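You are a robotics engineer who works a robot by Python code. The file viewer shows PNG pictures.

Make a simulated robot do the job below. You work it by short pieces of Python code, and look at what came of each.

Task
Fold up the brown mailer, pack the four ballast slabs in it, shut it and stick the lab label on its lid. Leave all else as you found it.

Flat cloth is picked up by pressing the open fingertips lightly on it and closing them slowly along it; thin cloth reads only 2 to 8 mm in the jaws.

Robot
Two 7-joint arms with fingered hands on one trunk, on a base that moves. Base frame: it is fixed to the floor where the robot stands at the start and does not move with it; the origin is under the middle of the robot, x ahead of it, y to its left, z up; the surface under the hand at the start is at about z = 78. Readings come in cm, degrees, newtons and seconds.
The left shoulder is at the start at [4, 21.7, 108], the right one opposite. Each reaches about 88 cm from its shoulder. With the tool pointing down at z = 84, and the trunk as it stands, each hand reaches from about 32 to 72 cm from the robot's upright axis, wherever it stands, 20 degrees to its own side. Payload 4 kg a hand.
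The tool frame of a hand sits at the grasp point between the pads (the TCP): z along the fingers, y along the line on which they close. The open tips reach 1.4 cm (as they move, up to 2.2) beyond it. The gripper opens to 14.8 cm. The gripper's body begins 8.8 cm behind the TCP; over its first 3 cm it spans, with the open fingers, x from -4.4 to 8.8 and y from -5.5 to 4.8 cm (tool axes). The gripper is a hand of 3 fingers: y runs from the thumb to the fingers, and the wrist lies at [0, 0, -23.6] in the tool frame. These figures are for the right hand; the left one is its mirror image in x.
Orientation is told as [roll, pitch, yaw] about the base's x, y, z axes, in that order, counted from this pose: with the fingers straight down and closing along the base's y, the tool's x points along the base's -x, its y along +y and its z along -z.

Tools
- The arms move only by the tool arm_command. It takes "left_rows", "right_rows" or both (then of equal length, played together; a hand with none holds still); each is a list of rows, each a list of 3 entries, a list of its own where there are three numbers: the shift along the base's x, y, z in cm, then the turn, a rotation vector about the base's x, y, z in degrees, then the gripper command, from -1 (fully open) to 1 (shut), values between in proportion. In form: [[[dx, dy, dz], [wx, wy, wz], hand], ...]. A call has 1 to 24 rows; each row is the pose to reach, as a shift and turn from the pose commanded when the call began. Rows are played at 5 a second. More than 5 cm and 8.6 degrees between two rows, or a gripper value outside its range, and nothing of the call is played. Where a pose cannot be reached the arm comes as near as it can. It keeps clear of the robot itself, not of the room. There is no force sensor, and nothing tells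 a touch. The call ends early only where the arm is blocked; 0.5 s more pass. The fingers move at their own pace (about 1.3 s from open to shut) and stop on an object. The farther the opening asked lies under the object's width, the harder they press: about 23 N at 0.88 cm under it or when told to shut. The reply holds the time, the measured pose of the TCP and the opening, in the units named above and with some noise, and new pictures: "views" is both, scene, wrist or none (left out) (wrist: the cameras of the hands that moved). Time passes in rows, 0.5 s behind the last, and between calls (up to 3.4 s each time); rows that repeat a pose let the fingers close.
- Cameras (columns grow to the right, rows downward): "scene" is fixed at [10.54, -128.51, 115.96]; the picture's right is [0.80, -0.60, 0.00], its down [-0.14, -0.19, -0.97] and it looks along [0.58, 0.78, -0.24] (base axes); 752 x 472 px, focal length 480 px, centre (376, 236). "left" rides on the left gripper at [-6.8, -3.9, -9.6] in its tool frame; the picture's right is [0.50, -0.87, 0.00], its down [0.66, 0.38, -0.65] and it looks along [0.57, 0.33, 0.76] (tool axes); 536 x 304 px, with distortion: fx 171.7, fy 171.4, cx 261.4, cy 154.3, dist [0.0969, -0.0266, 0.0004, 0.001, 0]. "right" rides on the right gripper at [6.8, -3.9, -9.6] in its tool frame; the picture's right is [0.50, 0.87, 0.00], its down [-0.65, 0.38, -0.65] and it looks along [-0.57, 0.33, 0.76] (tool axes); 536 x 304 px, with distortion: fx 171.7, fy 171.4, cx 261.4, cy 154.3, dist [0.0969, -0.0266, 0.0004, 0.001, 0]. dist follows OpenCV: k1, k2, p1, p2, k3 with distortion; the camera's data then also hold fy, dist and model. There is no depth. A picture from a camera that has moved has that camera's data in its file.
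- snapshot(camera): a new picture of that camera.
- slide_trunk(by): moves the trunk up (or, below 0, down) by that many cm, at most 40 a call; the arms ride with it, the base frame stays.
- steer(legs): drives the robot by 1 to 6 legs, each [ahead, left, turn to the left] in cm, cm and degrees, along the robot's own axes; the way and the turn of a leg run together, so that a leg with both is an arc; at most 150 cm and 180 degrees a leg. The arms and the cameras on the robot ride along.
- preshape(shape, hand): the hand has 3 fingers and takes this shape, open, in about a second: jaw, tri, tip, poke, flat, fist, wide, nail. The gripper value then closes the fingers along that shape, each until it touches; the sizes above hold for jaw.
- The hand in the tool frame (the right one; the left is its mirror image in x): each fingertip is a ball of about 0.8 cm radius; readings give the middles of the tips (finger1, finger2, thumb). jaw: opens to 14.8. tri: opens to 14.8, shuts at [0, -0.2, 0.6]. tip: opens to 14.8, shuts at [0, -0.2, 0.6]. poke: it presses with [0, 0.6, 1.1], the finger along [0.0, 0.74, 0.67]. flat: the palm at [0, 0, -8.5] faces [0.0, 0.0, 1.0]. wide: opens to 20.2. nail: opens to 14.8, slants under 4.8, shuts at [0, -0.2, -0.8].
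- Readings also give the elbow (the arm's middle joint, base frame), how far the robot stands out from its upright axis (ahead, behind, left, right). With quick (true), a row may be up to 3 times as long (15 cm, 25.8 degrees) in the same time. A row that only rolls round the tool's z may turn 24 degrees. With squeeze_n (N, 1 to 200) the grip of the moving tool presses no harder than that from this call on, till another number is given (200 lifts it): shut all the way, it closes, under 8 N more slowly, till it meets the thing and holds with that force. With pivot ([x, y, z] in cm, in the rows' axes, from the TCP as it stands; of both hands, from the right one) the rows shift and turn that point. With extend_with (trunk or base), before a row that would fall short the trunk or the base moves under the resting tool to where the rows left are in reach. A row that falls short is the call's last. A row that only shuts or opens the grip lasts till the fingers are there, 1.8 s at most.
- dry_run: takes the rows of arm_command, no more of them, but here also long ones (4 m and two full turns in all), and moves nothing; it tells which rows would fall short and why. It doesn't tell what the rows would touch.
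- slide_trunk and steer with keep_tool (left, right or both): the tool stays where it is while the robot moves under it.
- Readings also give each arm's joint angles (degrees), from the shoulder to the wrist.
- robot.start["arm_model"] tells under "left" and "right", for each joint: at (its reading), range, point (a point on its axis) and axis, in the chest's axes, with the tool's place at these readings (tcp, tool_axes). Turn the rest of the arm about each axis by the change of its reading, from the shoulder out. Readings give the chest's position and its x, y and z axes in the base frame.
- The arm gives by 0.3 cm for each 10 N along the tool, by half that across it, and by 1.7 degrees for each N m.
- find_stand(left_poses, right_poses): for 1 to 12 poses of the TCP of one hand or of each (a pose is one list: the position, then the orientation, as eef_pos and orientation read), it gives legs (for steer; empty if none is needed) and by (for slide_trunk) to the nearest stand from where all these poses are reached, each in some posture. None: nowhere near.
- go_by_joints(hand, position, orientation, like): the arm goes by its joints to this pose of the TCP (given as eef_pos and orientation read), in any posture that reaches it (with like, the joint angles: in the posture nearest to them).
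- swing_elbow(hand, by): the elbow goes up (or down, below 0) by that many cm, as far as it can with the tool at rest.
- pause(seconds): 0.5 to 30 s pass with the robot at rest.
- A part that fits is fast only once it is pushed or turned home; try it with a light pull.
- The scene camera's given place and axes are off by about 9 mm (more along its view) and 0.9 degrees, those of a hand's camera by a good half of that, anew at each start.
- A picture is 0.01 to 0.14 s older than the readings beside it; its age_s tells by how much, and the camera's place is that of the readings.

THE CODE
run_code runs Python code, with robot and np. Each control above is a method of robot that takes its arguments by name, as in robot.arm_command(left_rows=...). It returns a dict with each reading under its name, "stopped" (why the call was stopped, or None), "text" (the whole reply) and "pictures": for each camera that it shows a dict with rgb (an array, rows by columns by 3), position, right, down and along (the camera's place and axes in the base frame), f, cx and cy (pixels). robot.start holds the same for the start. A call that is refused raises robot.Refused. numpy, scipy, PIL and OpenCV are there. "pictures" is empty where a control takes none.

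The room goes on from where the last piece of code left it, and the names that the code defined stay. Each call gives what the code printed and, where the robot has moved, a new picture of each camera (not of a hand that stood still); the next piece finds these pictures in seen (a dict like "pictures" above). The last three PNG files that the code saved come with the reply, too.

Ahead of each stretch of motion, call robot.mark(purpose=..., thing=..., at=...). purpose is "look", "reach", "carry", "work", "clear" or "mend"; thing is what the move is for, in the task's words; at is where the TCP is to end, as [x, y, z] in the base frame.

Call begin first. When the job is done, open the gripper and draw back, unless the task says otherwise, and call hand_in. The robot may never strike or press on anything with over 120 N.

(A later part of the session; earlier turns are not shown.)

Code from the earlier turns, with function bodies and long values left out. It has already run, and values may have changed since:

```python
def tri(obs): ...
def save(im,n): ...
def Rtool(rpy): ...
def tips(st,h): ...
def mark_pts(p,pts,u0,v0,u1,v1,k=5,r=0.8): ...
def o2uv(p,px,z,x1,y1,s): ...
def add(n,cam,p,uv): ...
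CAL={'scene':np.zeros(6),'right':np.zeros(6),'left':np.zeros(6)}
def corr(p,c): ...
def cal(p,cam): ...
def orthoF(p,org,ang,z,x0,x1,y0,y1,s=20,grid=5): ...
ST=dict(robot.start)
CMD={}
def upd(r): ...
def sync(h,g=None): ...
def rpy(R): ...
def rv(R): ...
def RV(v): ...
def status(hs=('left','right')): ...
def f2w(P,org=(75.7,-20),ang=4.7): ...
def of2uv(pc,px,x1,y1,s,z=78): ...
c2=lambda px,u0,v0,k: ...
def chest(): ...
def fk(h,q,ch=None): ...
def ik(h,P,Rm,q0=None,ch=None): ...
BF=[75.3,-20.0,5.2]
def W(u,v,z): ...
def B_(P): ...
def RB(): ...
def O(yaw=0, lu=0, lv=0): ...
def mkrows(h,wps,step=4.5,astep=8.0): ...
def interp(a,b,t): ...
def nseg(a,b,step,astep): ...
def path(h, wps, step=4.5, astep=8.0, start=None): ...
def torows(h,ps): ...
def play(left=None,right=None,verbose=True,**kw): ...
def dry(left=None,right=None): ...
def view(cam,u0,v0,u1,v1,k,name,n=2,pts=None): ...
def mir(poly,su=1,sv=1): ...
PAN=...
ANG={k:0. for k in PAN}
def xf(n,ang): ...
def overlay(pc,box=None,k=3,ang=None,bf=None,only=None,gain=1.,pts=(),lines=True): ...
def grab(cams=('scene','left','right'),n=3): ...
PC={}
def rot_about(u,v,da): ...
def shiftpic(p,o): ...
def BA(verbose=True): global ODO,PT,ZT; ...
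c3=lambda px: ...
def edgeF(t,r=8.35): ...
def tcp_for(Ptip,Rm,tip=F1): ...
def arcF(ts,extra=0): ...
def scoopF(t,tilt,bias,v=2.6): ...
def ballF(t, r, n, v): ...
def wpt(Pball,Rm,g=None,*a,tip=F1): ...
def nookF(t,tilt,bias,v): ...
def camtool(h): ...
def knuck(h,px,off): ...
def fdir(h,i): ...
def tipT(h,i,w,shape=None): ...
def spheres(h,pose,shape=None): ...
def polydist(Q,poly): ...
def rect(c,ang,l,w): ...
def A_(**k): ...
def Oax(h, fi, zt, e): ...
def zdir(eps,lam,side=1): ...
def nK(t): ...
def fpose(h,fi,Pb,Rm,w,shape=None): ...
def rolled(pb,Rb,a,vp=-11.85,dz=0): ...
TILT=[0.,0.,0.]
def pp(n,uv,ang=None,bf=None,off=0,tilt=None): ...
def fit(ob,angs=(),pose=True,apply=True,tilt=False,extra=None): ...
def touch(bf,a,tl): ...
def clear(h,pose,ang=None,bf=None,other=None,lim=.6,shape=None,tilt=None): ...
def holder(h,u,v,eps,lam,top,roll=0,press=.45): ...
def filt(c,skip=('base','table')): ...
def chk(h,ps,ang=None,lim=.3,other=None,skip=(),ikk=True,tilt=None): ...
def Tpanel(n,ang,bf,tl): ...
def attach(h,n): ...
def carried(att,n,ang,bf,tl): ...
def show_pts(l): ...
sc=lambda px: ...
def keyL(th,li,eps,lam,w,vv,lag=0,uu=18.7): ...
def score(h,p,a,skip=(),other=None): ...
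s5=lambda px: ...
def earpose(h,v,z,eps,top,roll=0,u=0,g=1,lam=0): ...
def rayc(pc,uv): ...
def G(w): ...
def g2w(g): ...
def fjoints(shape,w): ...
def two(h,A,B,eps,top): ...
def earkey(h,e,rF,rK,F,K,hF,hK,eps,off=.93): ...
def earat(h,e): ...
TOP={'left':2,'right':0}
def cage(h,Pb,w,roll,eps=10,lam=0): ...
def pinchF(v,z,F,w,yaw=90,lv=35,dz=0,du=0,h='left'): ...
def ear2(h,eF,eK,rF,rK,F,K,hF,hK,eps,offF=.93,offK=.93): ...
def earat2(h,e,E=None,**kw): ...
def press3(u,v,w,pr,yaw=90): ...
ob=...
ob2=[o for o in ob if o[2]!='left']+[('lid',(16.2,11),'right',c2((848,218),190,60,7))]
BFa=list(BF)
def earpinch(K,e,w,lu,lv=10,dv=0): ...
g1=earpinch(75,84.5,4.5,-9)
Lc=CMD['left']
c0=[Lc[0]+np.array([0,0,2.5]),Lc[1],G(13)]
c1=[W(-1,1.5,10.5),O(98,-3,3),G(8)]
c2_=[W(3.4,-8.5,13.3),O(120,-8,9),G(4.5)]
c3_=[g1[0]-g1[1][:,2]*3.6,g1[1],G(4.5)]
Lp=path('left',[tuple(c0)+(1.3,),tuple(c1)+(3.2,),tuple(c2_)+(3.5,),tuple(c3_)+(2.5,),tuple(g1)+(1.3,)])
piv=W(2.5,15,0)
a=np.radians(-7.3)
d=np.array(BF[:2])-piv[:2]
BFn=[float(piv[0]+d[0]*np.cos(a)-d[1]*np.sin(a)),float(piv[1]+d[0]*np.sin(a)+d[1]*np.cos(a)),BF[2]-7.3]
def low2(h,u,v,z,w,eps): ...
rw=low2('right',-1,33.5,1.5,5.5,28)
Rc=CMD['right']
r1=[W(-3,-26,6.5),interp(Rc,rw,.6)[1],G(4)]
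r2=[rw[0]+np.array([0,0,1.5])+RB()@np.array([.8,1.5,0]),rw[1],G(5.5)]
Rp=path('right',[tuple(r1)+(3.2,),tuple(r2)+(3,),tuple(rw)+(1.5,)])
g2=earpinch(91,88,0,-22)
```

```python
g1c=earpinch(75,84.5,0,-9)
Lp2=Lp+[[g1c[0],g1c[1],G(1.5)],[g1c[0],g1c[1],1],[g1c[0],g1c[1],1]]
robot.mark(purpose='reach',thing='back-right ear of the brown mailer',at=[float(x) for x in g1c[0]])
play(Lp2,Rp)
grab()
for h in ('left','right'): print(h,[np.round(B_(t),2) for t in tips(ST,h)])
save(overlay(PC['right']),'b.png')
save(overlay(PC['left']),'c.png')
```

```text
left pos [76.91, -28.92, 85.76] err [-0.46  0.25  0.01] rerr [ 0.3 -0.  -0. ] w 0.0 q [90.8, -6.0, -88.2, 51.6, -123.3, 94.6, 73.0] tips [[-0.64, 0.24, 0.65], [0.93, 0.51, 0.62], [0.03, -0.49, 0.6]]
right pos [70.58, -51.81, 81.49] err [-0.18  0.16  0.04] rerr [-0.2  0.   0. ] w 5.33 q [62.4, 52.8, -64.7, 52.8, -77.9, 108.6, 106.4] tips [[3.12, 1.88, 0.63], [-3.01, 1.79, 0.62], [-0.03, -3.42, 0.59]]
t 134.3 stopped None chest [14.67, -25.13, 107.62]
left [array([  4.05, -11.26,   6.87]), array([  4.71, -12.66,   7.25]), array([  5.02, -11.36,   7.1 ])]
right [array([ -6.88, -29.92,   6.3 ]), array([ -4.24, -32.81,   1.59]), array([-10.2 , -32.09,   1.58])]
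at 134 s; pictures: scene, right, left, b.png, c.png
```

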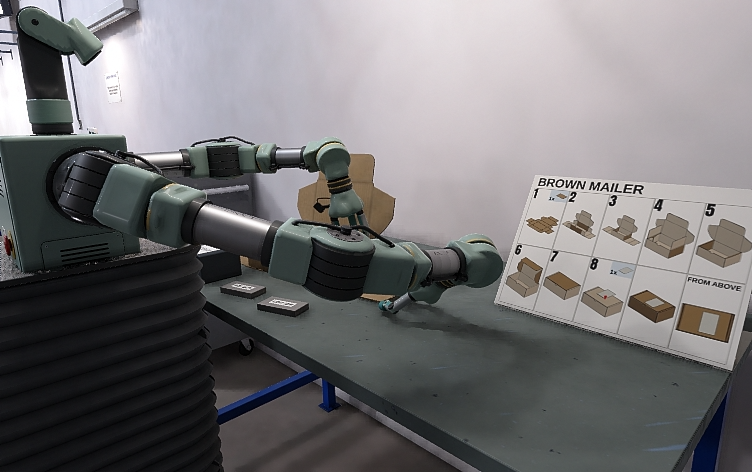

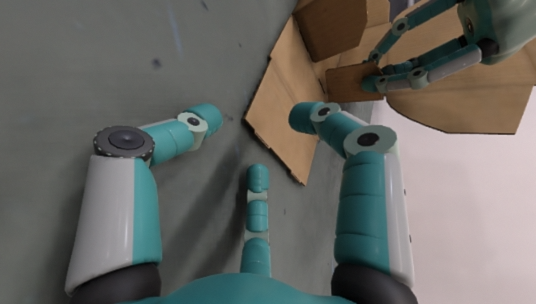

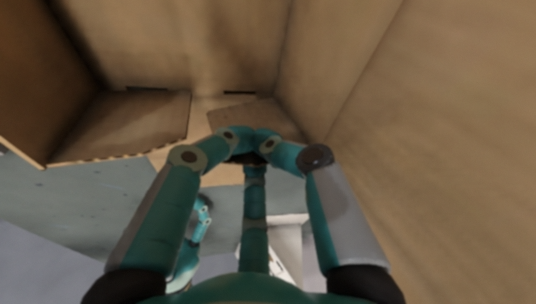

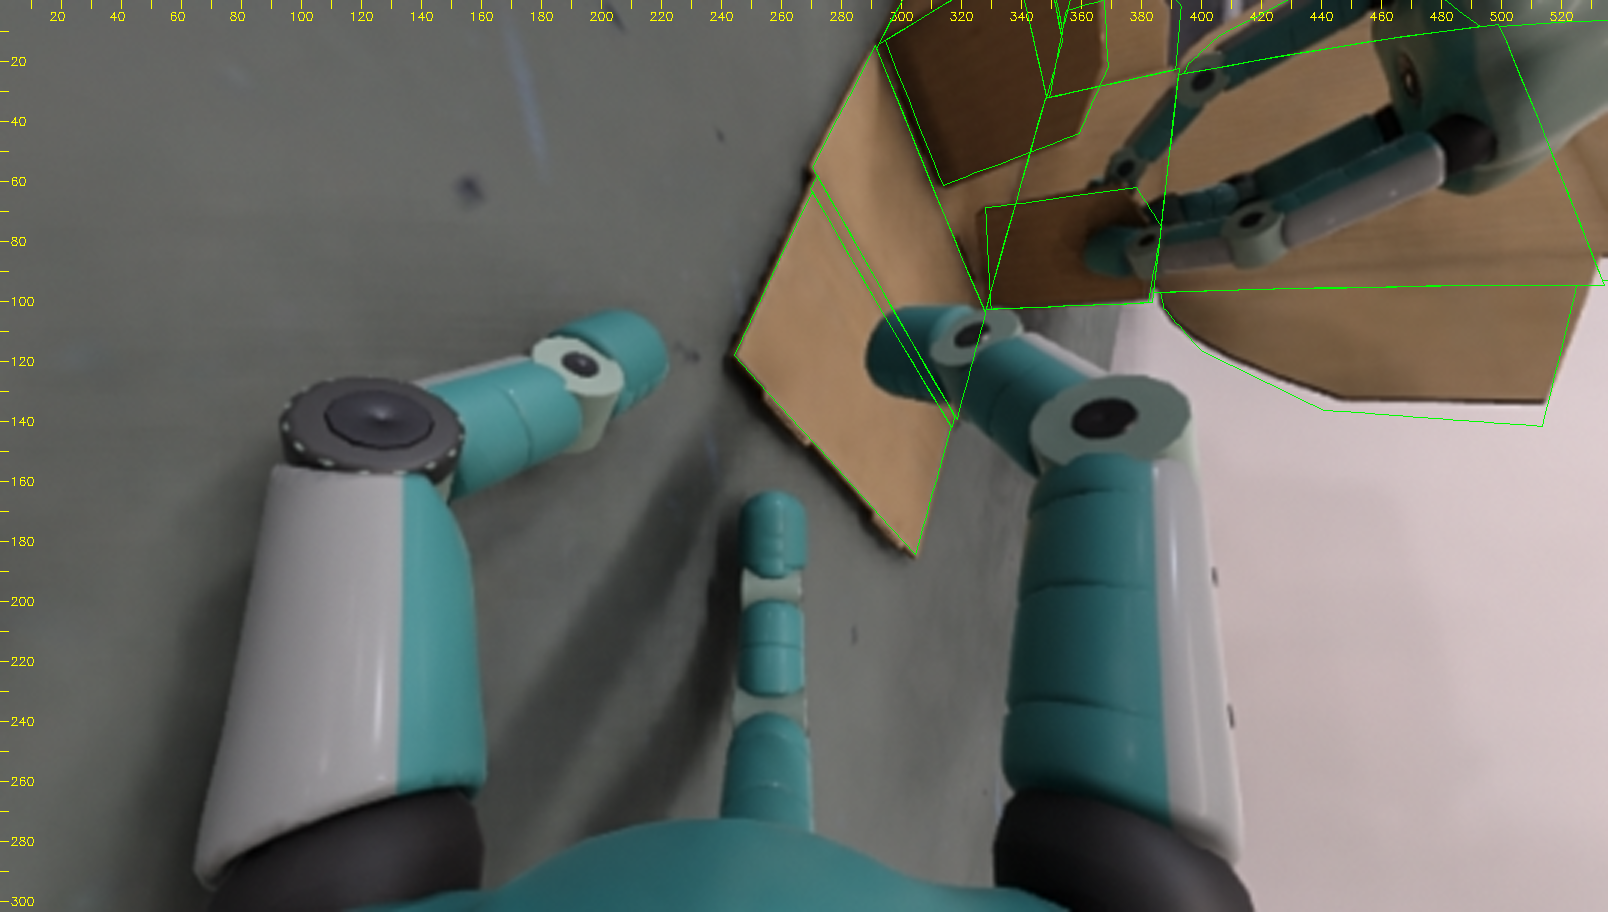

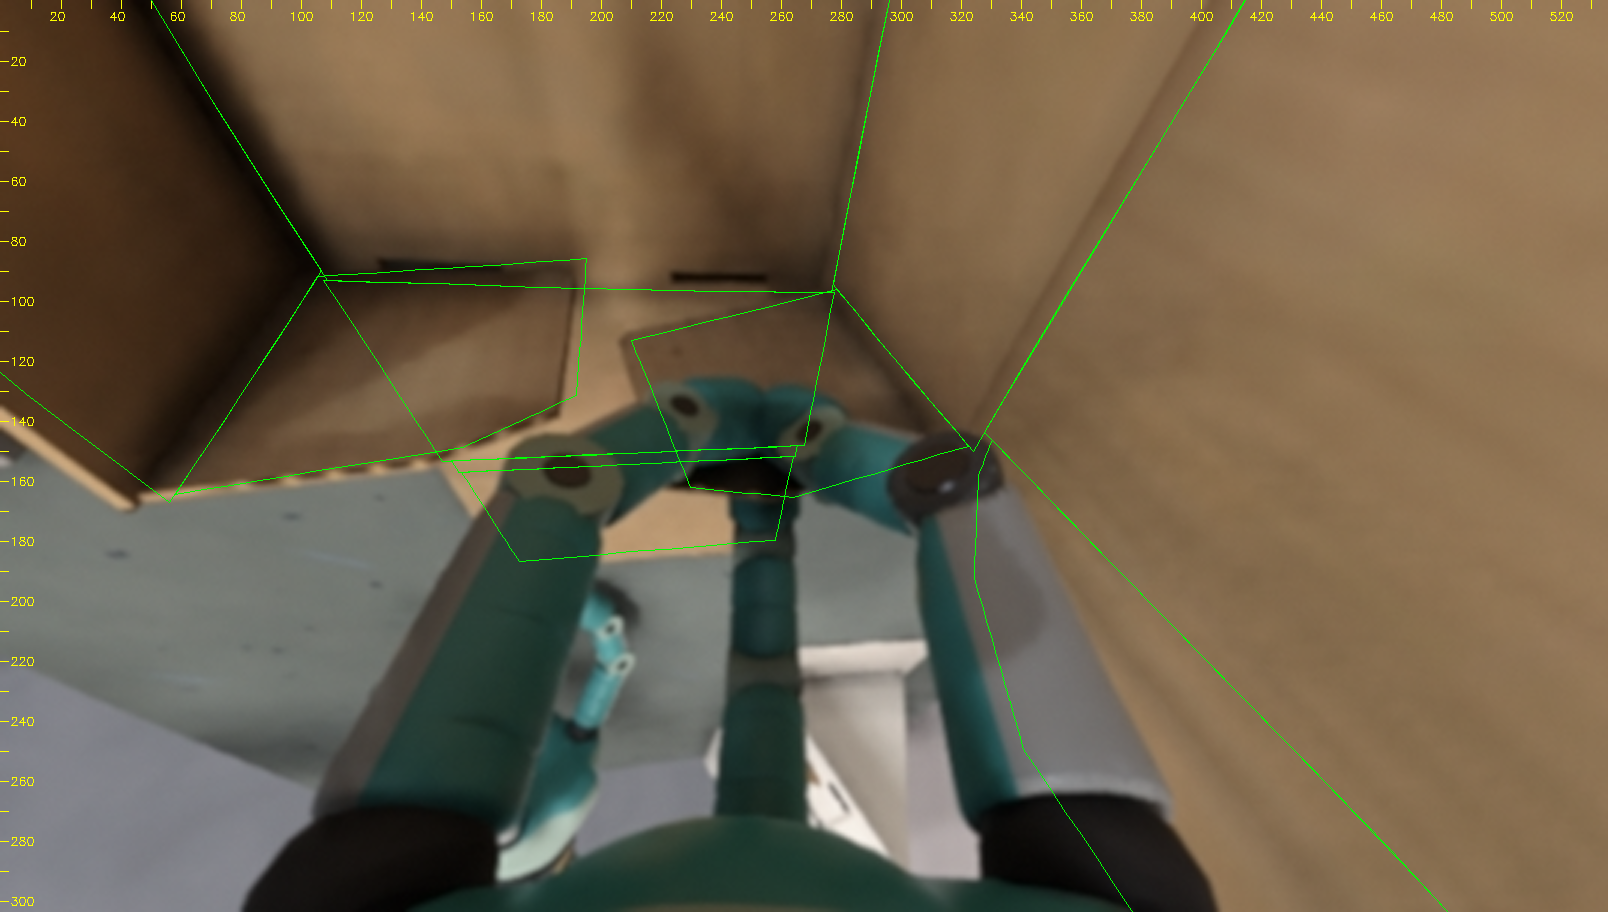

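```python
def rotp(p,c,w):
    Rr=RV(np.array(w,float));return [c+Rr@(p[0]-c),Rr@p[1],p[2]]
Lc=CMD['left'];U,V=RB()[:,0],RB()[:,1];Zx=np.array([0,0,1.])
er=[rotp(Lc,W(7.75,0,.12),-V*a) for a in (3,6.5,10,13,14.5)]
e5=er[-1]
def lifted(ph,ya):
    p=rotp(e5,W(0,11.85,0),-U*ph);return rotp(p,W(2.5,15,0),Zx*ya)
up=[lifted(ph,ya) for ph,ya in ((1,0),(2.2,-.8),(3.4,-2.2),(4.4,-4),(5.2,-5.8),(5.6,-7.3))]
print(np.round(B_(e5[0]),2),np.round(B_(up[-1][0]),2),ik('left',up[-1][0],up[-1][1]))
robot.mark(purpose='work',thing='back wall of the brown mailer (stand it up, lift the right side)',at=[float(x) for x in up[-1][0]])
play(er+up)
grab()
BF[:]=BFn;TILT[:]=[-5.6,0,11.85*np.sin(np.radians(5.6))];ANG.update(K=90,F=91,eFR=93,eKR=87,oL=5.6)
save(overlay(PC['right']),'b.png')
save(overlay(PC['left']),'c.png')
save(overlay(PC['scene'],(200,130,470,340),5),'a.png')
```

```text
[  3.1  -11.88   6.7 ] [ -0.22 -10.98   8.98] (array([  87.6,    5.9,  -86.2,   87.2, -140.4,   89.3,   93.4]), 0.0)
left pos [71.95, -29.23, 87.15] err [-0.24  0.32  0.07] rerr [ 0.4 -0.1 -0.1] w 0.0 q [89.8, 6.5, -88.8, 89.1, -138.4, 87.5, 96.2] tips [[-0.64, 0.24, 0.65], [0.93, 0.51, 0.62], [0.03, -0.49, 0.6]]
t 137.6 stopped None chest [14.64, -25.1, 107.61]
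at 138 s; pictures: scene, left, b.png, c.png, a.png
```

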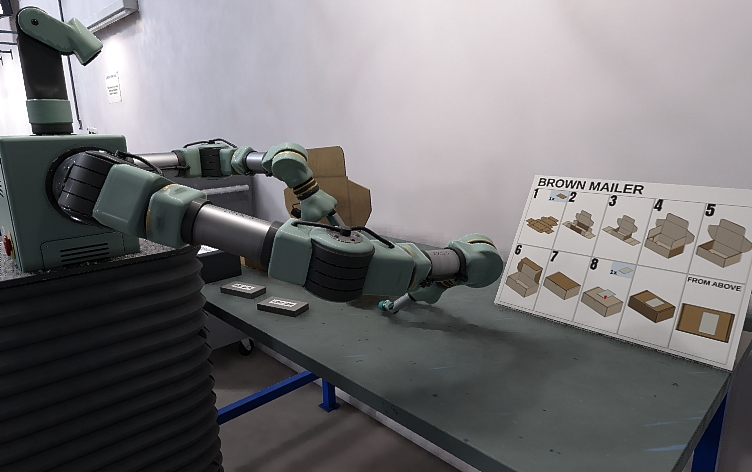

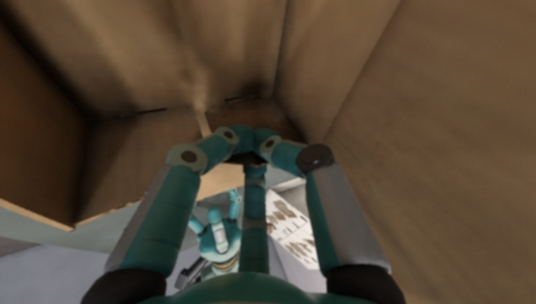

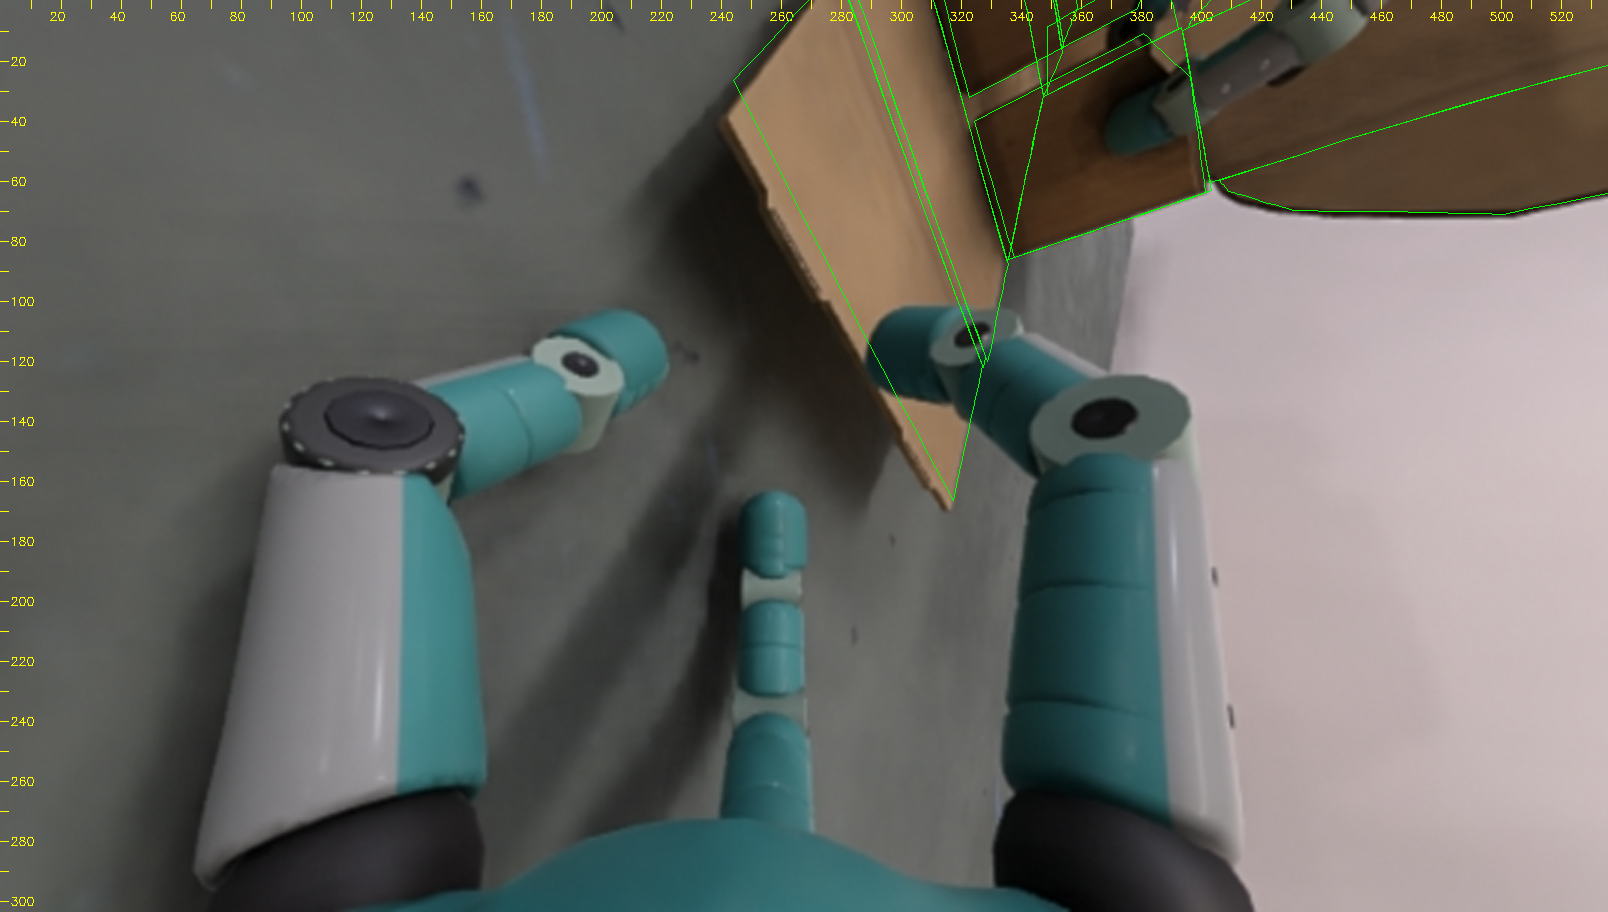

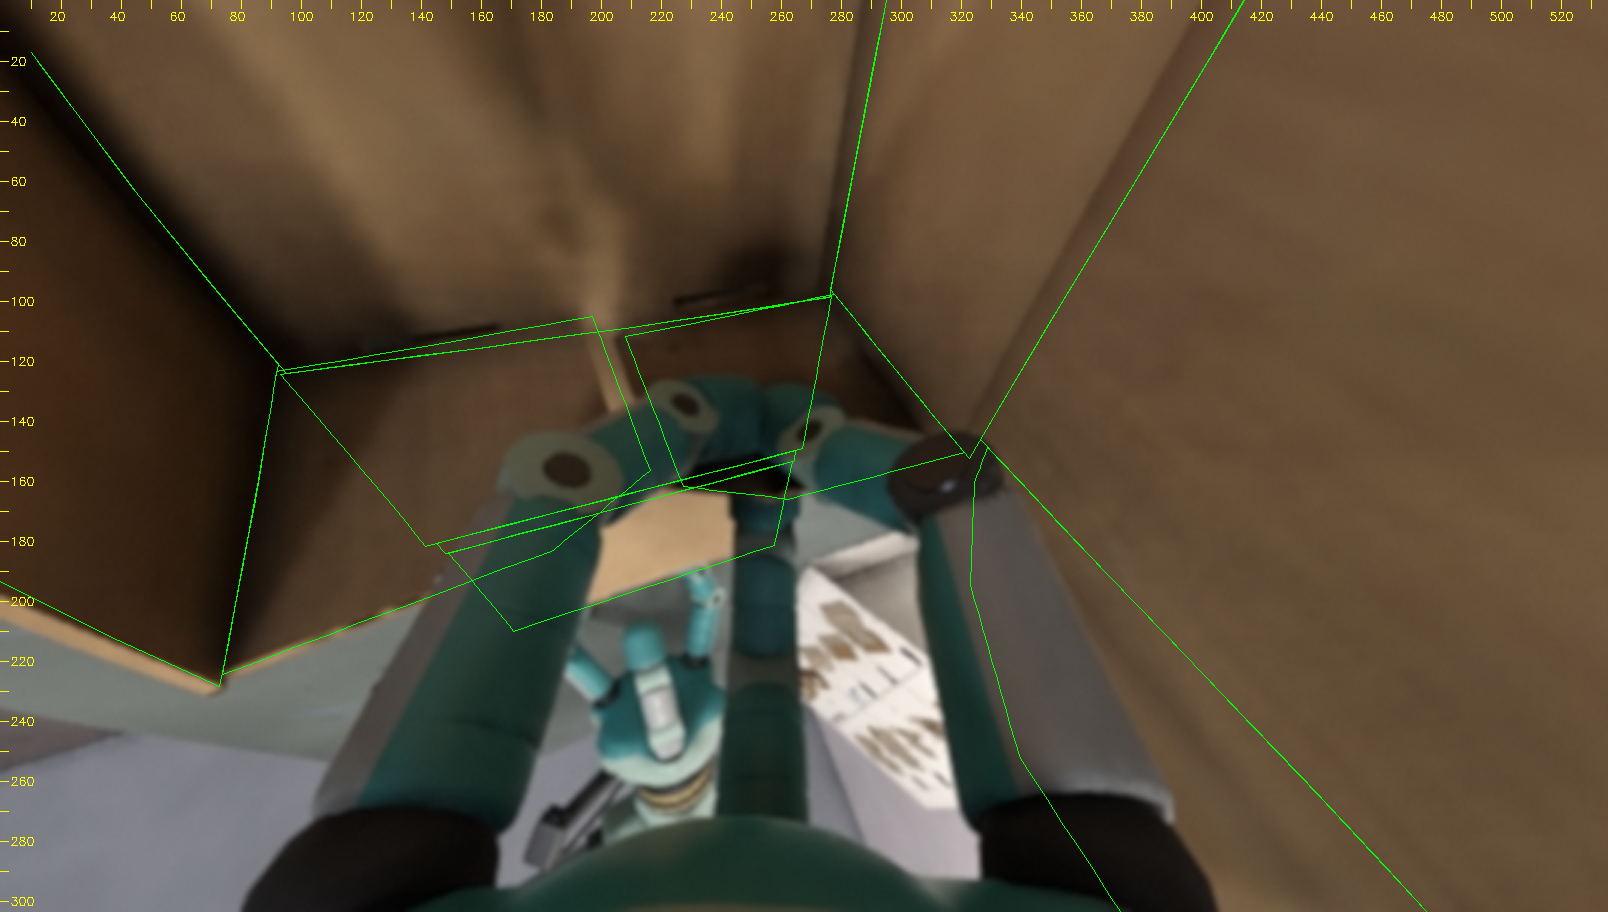

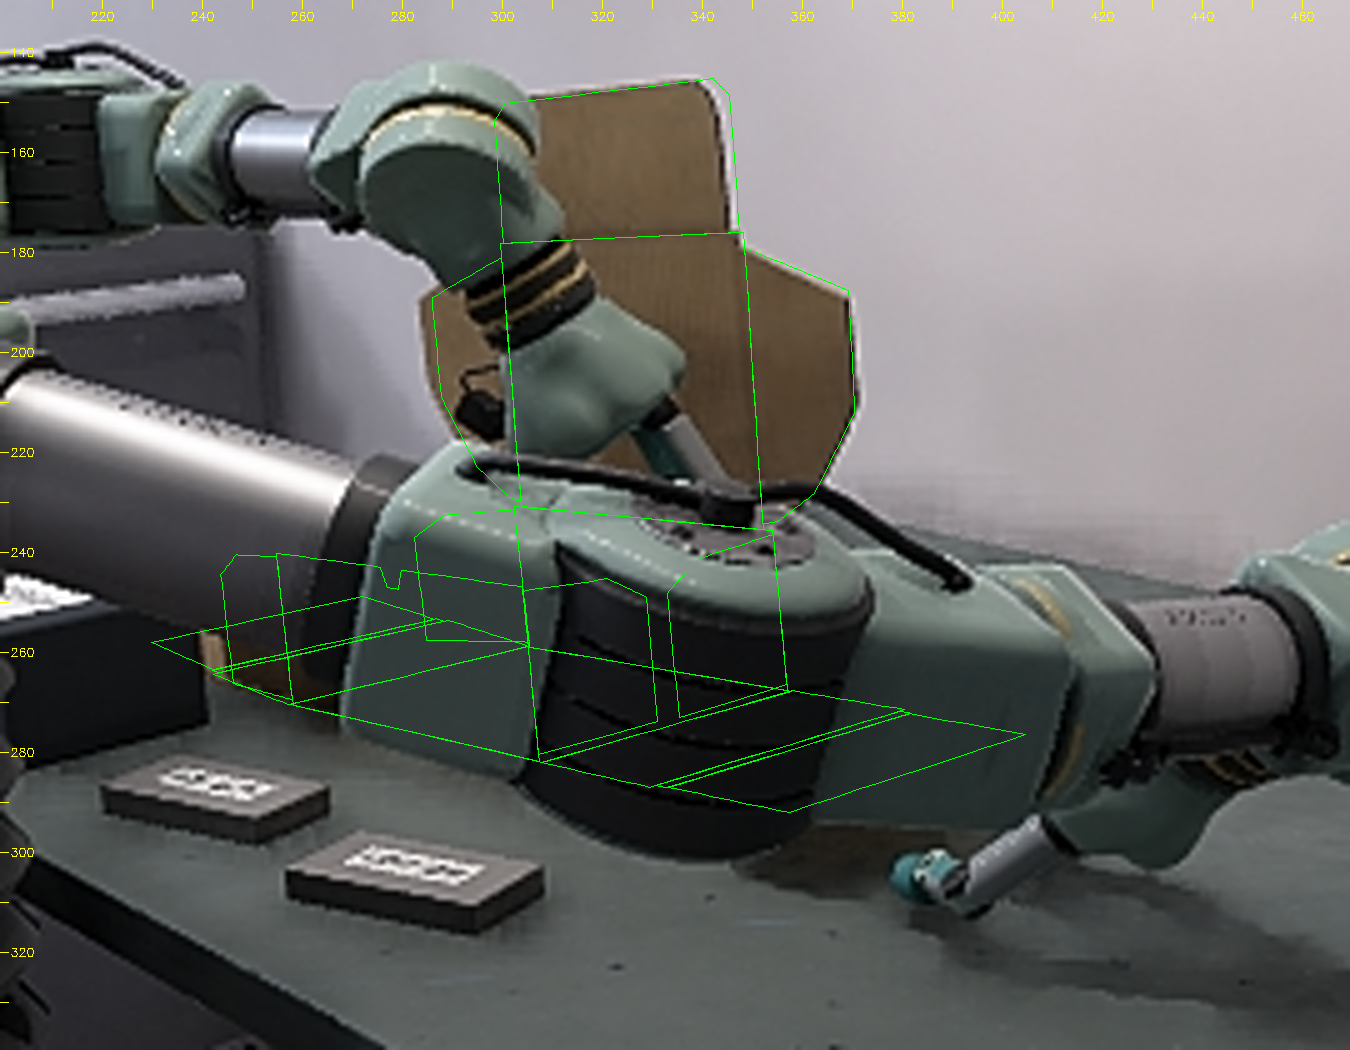

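```python
ri=low2('right',-1,25.6,1.3,5.5,27)
Rp=path('right',[tuple(low2('right',-1,30,1.25,5.5,28))+(1.8,),tuple(ri)+(1.3,)]);chk('right',Rp,lim=.4)
TILT[:]=[0,0,0];ANG.update(oL=0,oR=8)
BFk=list(BF);BF[:]=BFa;dn=[lifted(ph,-7.3) for ph in (4.4,3,1.6,.5,-.15)];BF[:]=BFk
e6=dn[-1];f2d=e6[1]@fdir('left',1)
o1=[e6[0]+np.array([0,0,.1]),e6[1],G(2.5)];o2=[e6[0]-f2d*.4+np.array([0,0,.5]),e6[1],G(5)]
o3=[W(1.8,-10.2,12),O(121,-17,9),G(5.5)]
o4=[W(.3,0,12.3),O(120,-7,4),G(9)]
def press3(u,v,w,pr,yaw=90,h='left'):
    J=fjoints('wide',w);d=np.array([.25,-.25,0]) if h=='left' else np.array([.15,-.1,0])
    return [W(u,v,1.05+J[3,1]-pr)+d,O(yaw),G(w)]
o5=press3(0,7,11.6,-6,120);o6=press3(0,7.6,11.6,-.8,120);o7=press3(0,7.6,11.6,.55,120)
Lp=[CMD['left']]*(len(Rp)-1)+dn+path('left',[tuple(o1),tuple(o2)+(None,2),tuple(o3)+(1.8,),tuple(o4)+(3.8,),tuple(o5)+(3.5,),tuple(o6)+(2.,),tuple(o7)+(.7,)],start=dn[-1])
n0=len(Rp)+len(dn)+2
chk('left',Lp[n0-1:],lim=.3);print(len(Lp))
robot.mark(purpose='reach',thing='right side flap of the brown mailer',at=[float(x) for x in ri[0]])
play(Lp,Rp)
grab()
for h in ('left','right'): print(h,[np.round(B_(t),2) for t in tips(ST,h)])
save(overlay(PC['right']),'b.png')
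save(overlay(PC['left']),'c.png')
save(overlay(PC['scene'],(200,130,470,340),5),'a.png')
```

```text
last q [ 57.2  50.4 -59.4  65.8 -75.4  94.8 121.8]
0 {'f1dist/eFR': 0.3} 
13 {'f1tip/base': 0.1, 'f2tip/base': 0.1, 'thtip/base': 0.1} 
14 {'f1tip/base': -0.5, 'f2tip/base': -0.5, 'thtip/base': -0.5, 'f1tip/table': -0.3, 'f2tip/table': -0.3, 'thtip/table': -0.3} 
last q [  88.9   19.9  -97.5   83.8 -120.4   98.6   64.8]
27
left pos [66.85, -11.43, 79.71] err [-0.28  0.17  0.51] rerr [-0.2  0.2 -0.3] w 11.47 q [89.0, 20.7, -96.5, 85.5, -120.9, 99.8, 64.8] tips [[-5.71, 3.34, 0.61], [5.7, 3.28, 0.6], [-0.04, -6.57, 0.55]]
right pos [69.55, -44.0, 81.36] err [-0.27  0.16  0.11] rerr [-0.  -0.2  0.2] w 5.49 q [56.6, 51.4, -59.1, 68.3, -74.7, 93.4, 122.9] tips [[3.12, 1.88, 0.63], [-3.01, 1.79, 0.62], [-0.01, -3.49, 0.55]]
t 144.9 stopped None chest [14.48, -24.95, 107.78]
left [array([-5.77, 10.82,  1.02]), array([-0.06,  0.94,  1.03]), array([ 5.65, 10.81,  1.03])]
right [array([ -1.2 , -22.92,   6.22]), array([  1.81, -25.36,   1.46]), array([ -4.26, -25.46,   1.44])]
at 145 s; pictures: scene, right, left, b.png, c.png, a.png
```

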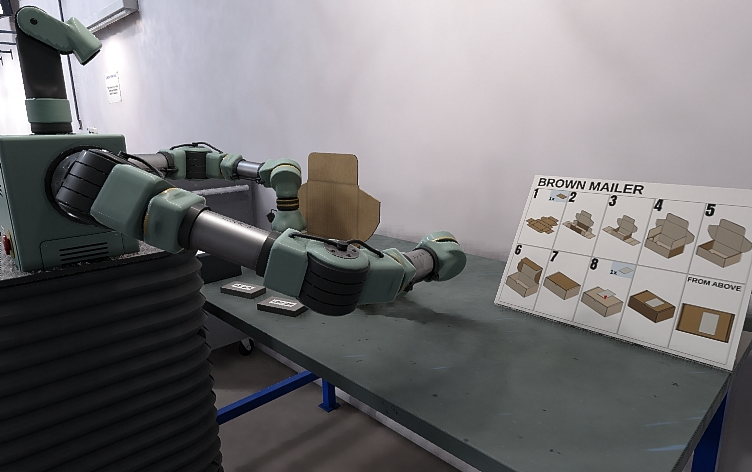

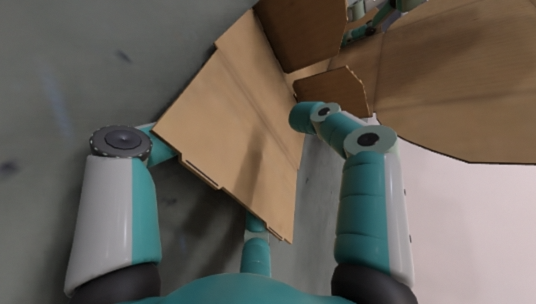

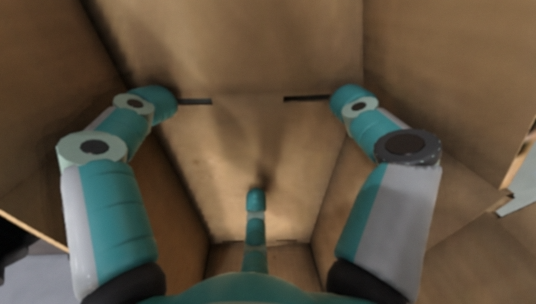

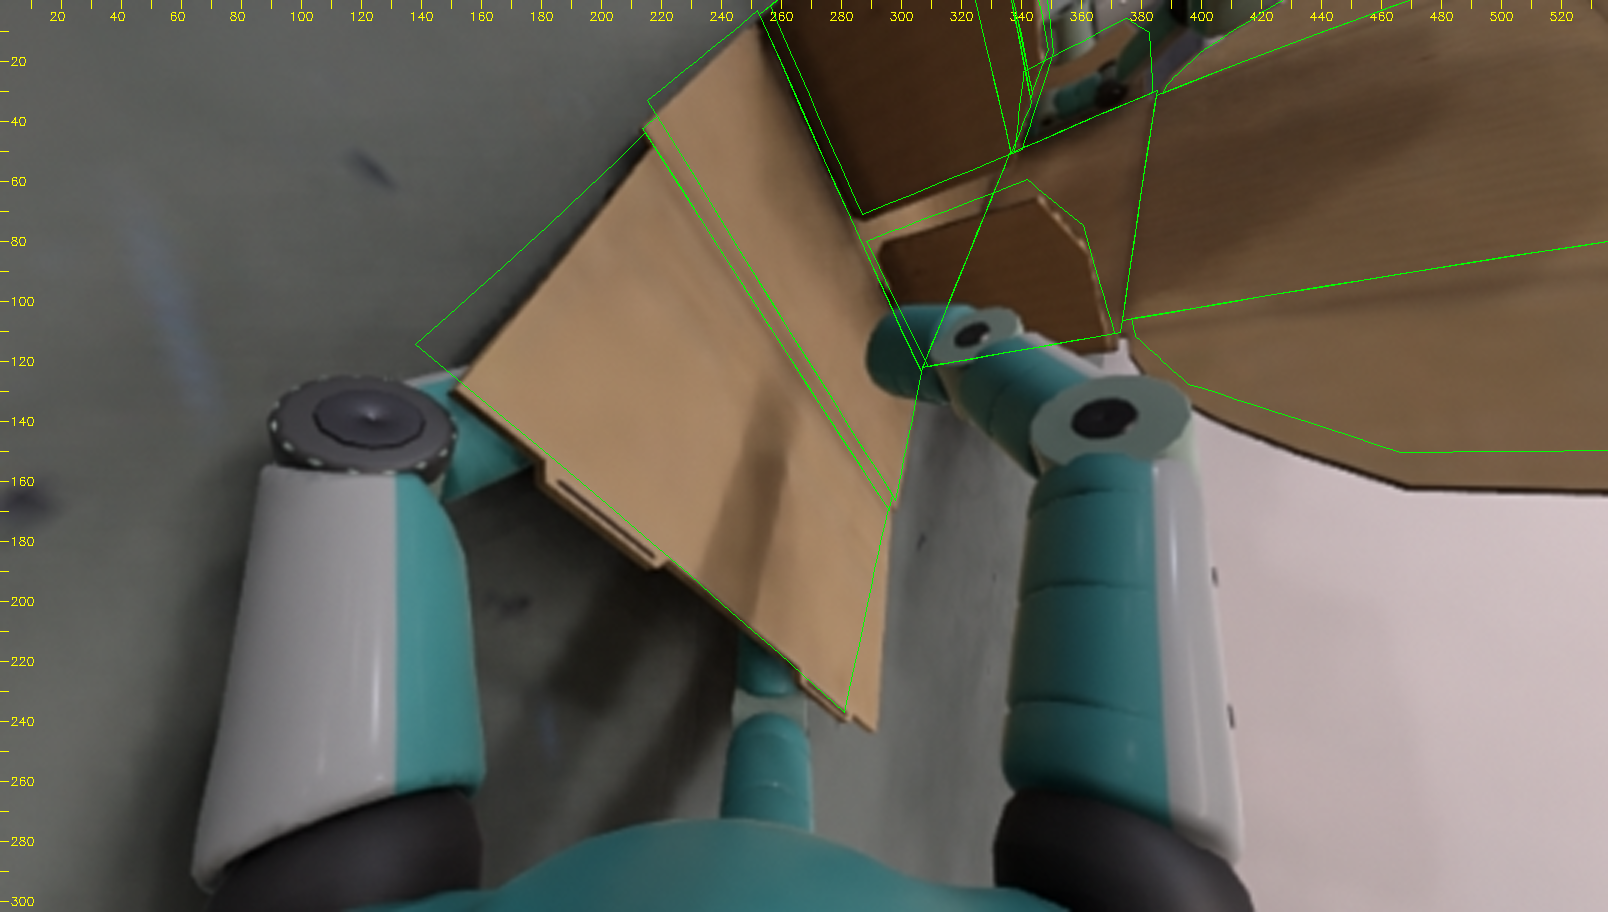

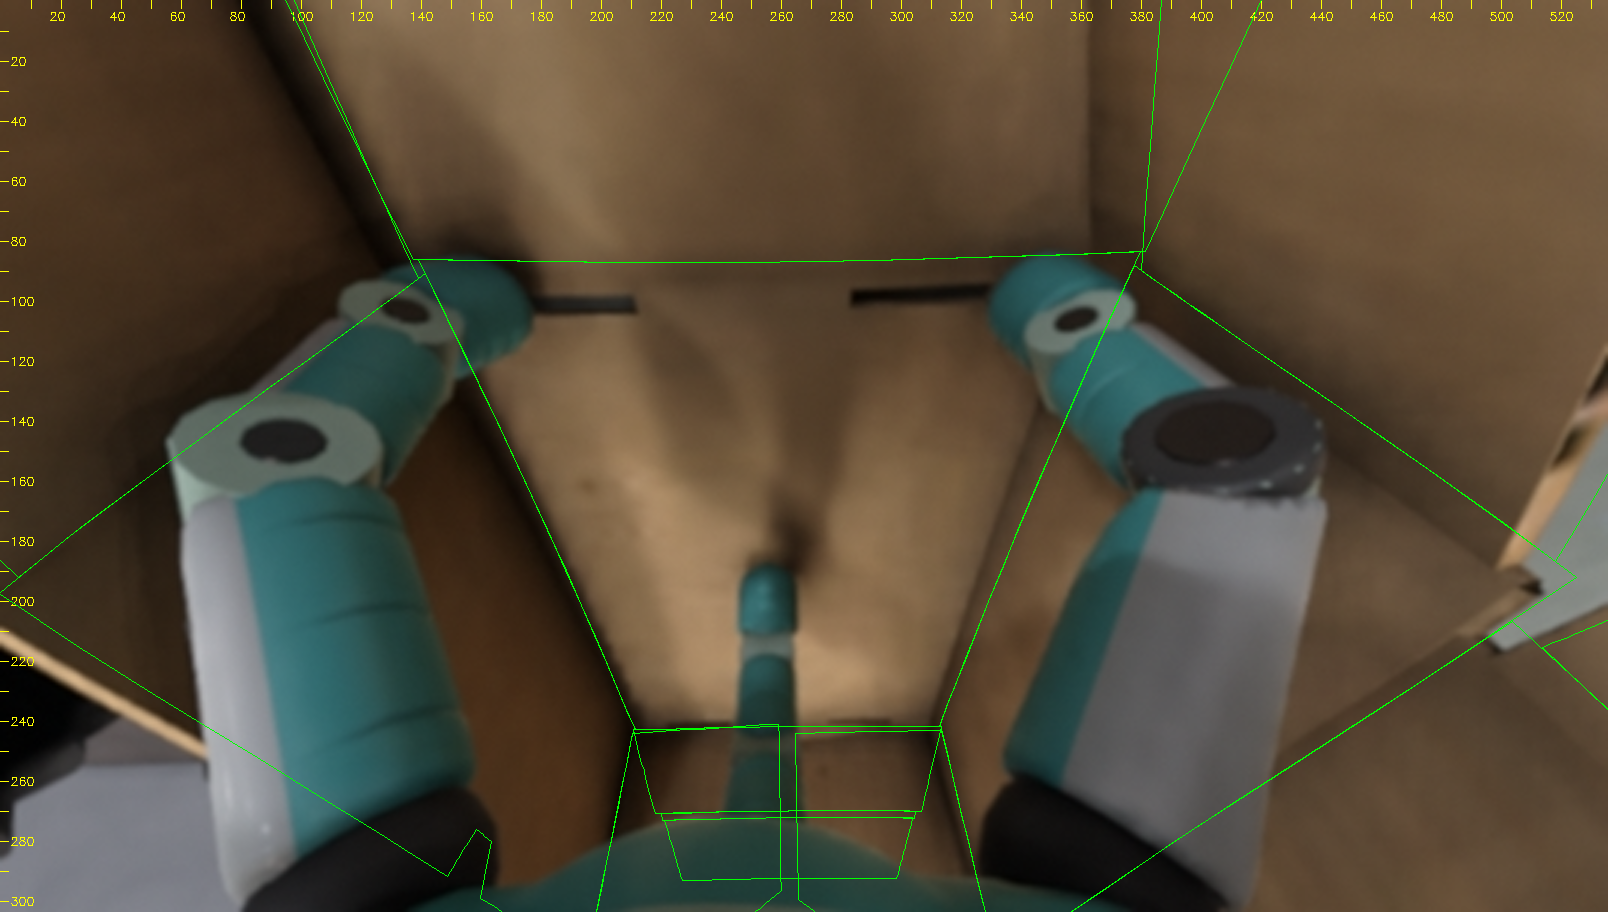

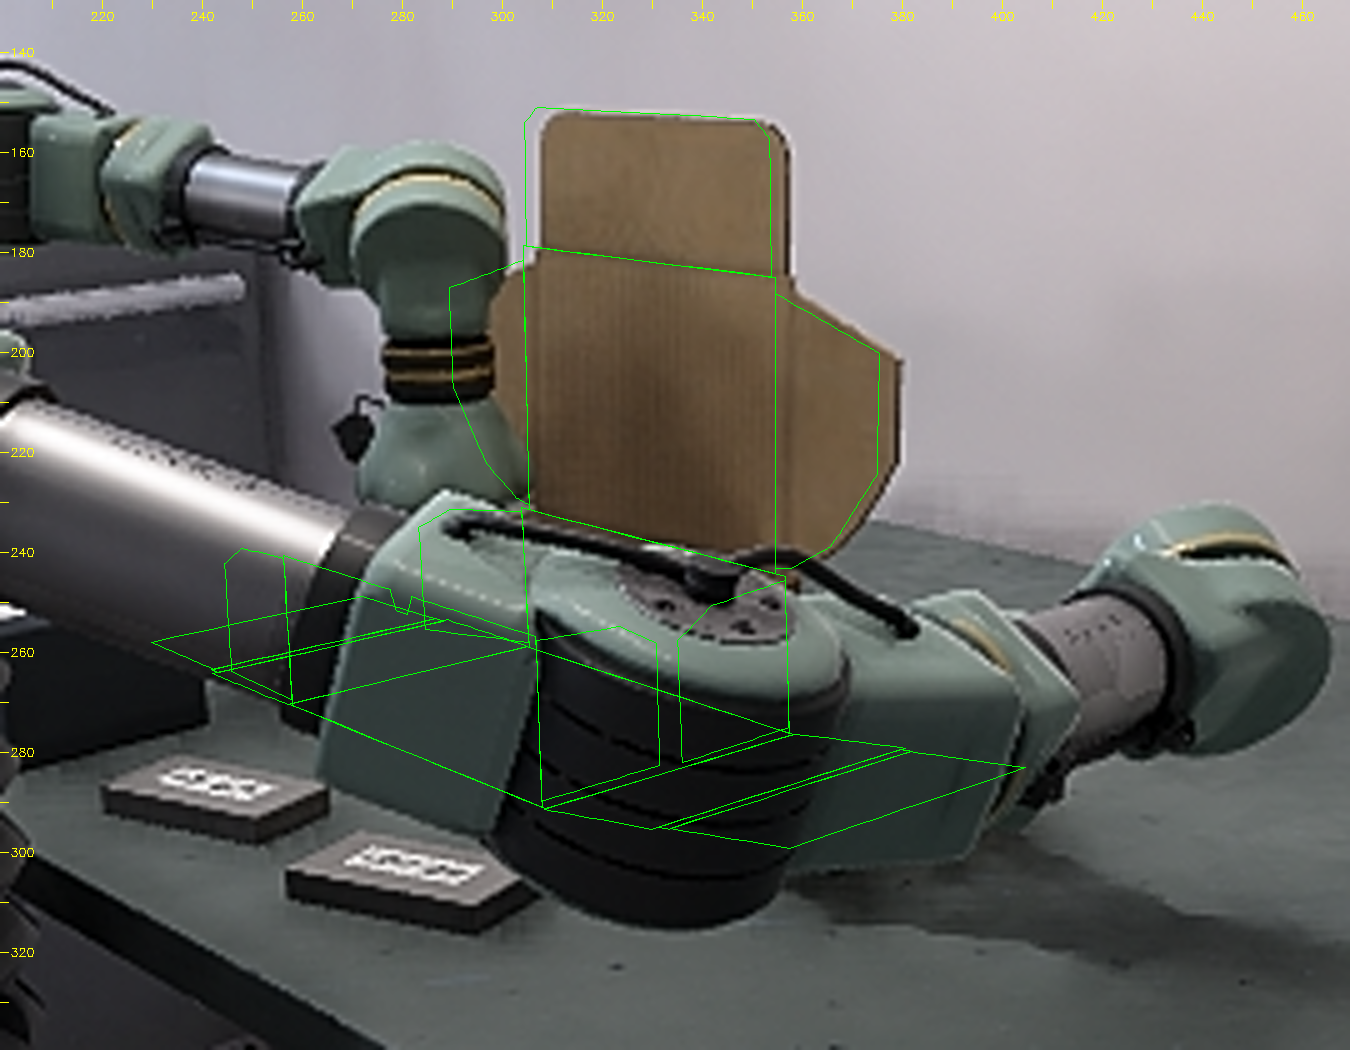

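```python
ob=[('iR',(-7.2,-28.95),'right',c3((455,390))),('iR',(7.2,-28.95),'right',c3((877,730))),('oR',(-7.85,-20.2),'right',c3((642,128))),('oR',(7.85,-20.2),'right',c3((897,505))),('eKR',(8.05,-18.9),'right',c3((880,243))),('eKR',(14.3,-18.9),'right',c3((1040,196))),('eFR',(-8.05,-18.9),'right',c3((862,222))),('K',(16.1,-11.55),'right',c3((1118,350))),
('base',(-2.45,11.3),'left',c3((637,306))),('base',(2.45,11.3),'left',c3((851,298))),('base',(2.45,-11.3),'left',c3((828,722))),('base',(5.6,-11.3),'left',c3((890,722))),('K',(16.1,11.55),'left',c3((1538,588))),
('flR',(28.2,-18.4),'scene',s5((902,360))),('lid',(31.2,-10.8),'scene',s5((795,280))),('lid',(31.2,10.8),'scene',s5((540,250)))]
fit(ob,('K','lid','eFR','eKR','oR','iR'))
for h in ('left','right'): print(h,[np.round(B_(t),2) for t in tips(ST,h)])
save(overlay(PC['right']),'b.png')
save(overlay(PC['left']),'c.png')
```

```text
[ 67.45 -19.38   8.93] [0 0 0] {'K': 85.9, 'lid': -1.4, 'eFR': 92.5, 'eKR': 86.5, 'oR': 8.1, 'iR': 6.5} [0.5 1.1 0.5 0.5 2.1 1.4 1.7 1.9 1.7 1.  2.2 2.2 1.2 2.  1.1 1.5]
left [array([-4.97, 11.45,  1.02]), array([0.38, 1.37, 1.03]), array([ 6.44, 11.03,  1.03])]
right [array([ -1.61, -22.44,   6.22]), array([  1.31, -24.98,   1.46]), array([ -4.76, -24.86,   1.44])]
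at 145 s; pictures: b.png, c.png
```

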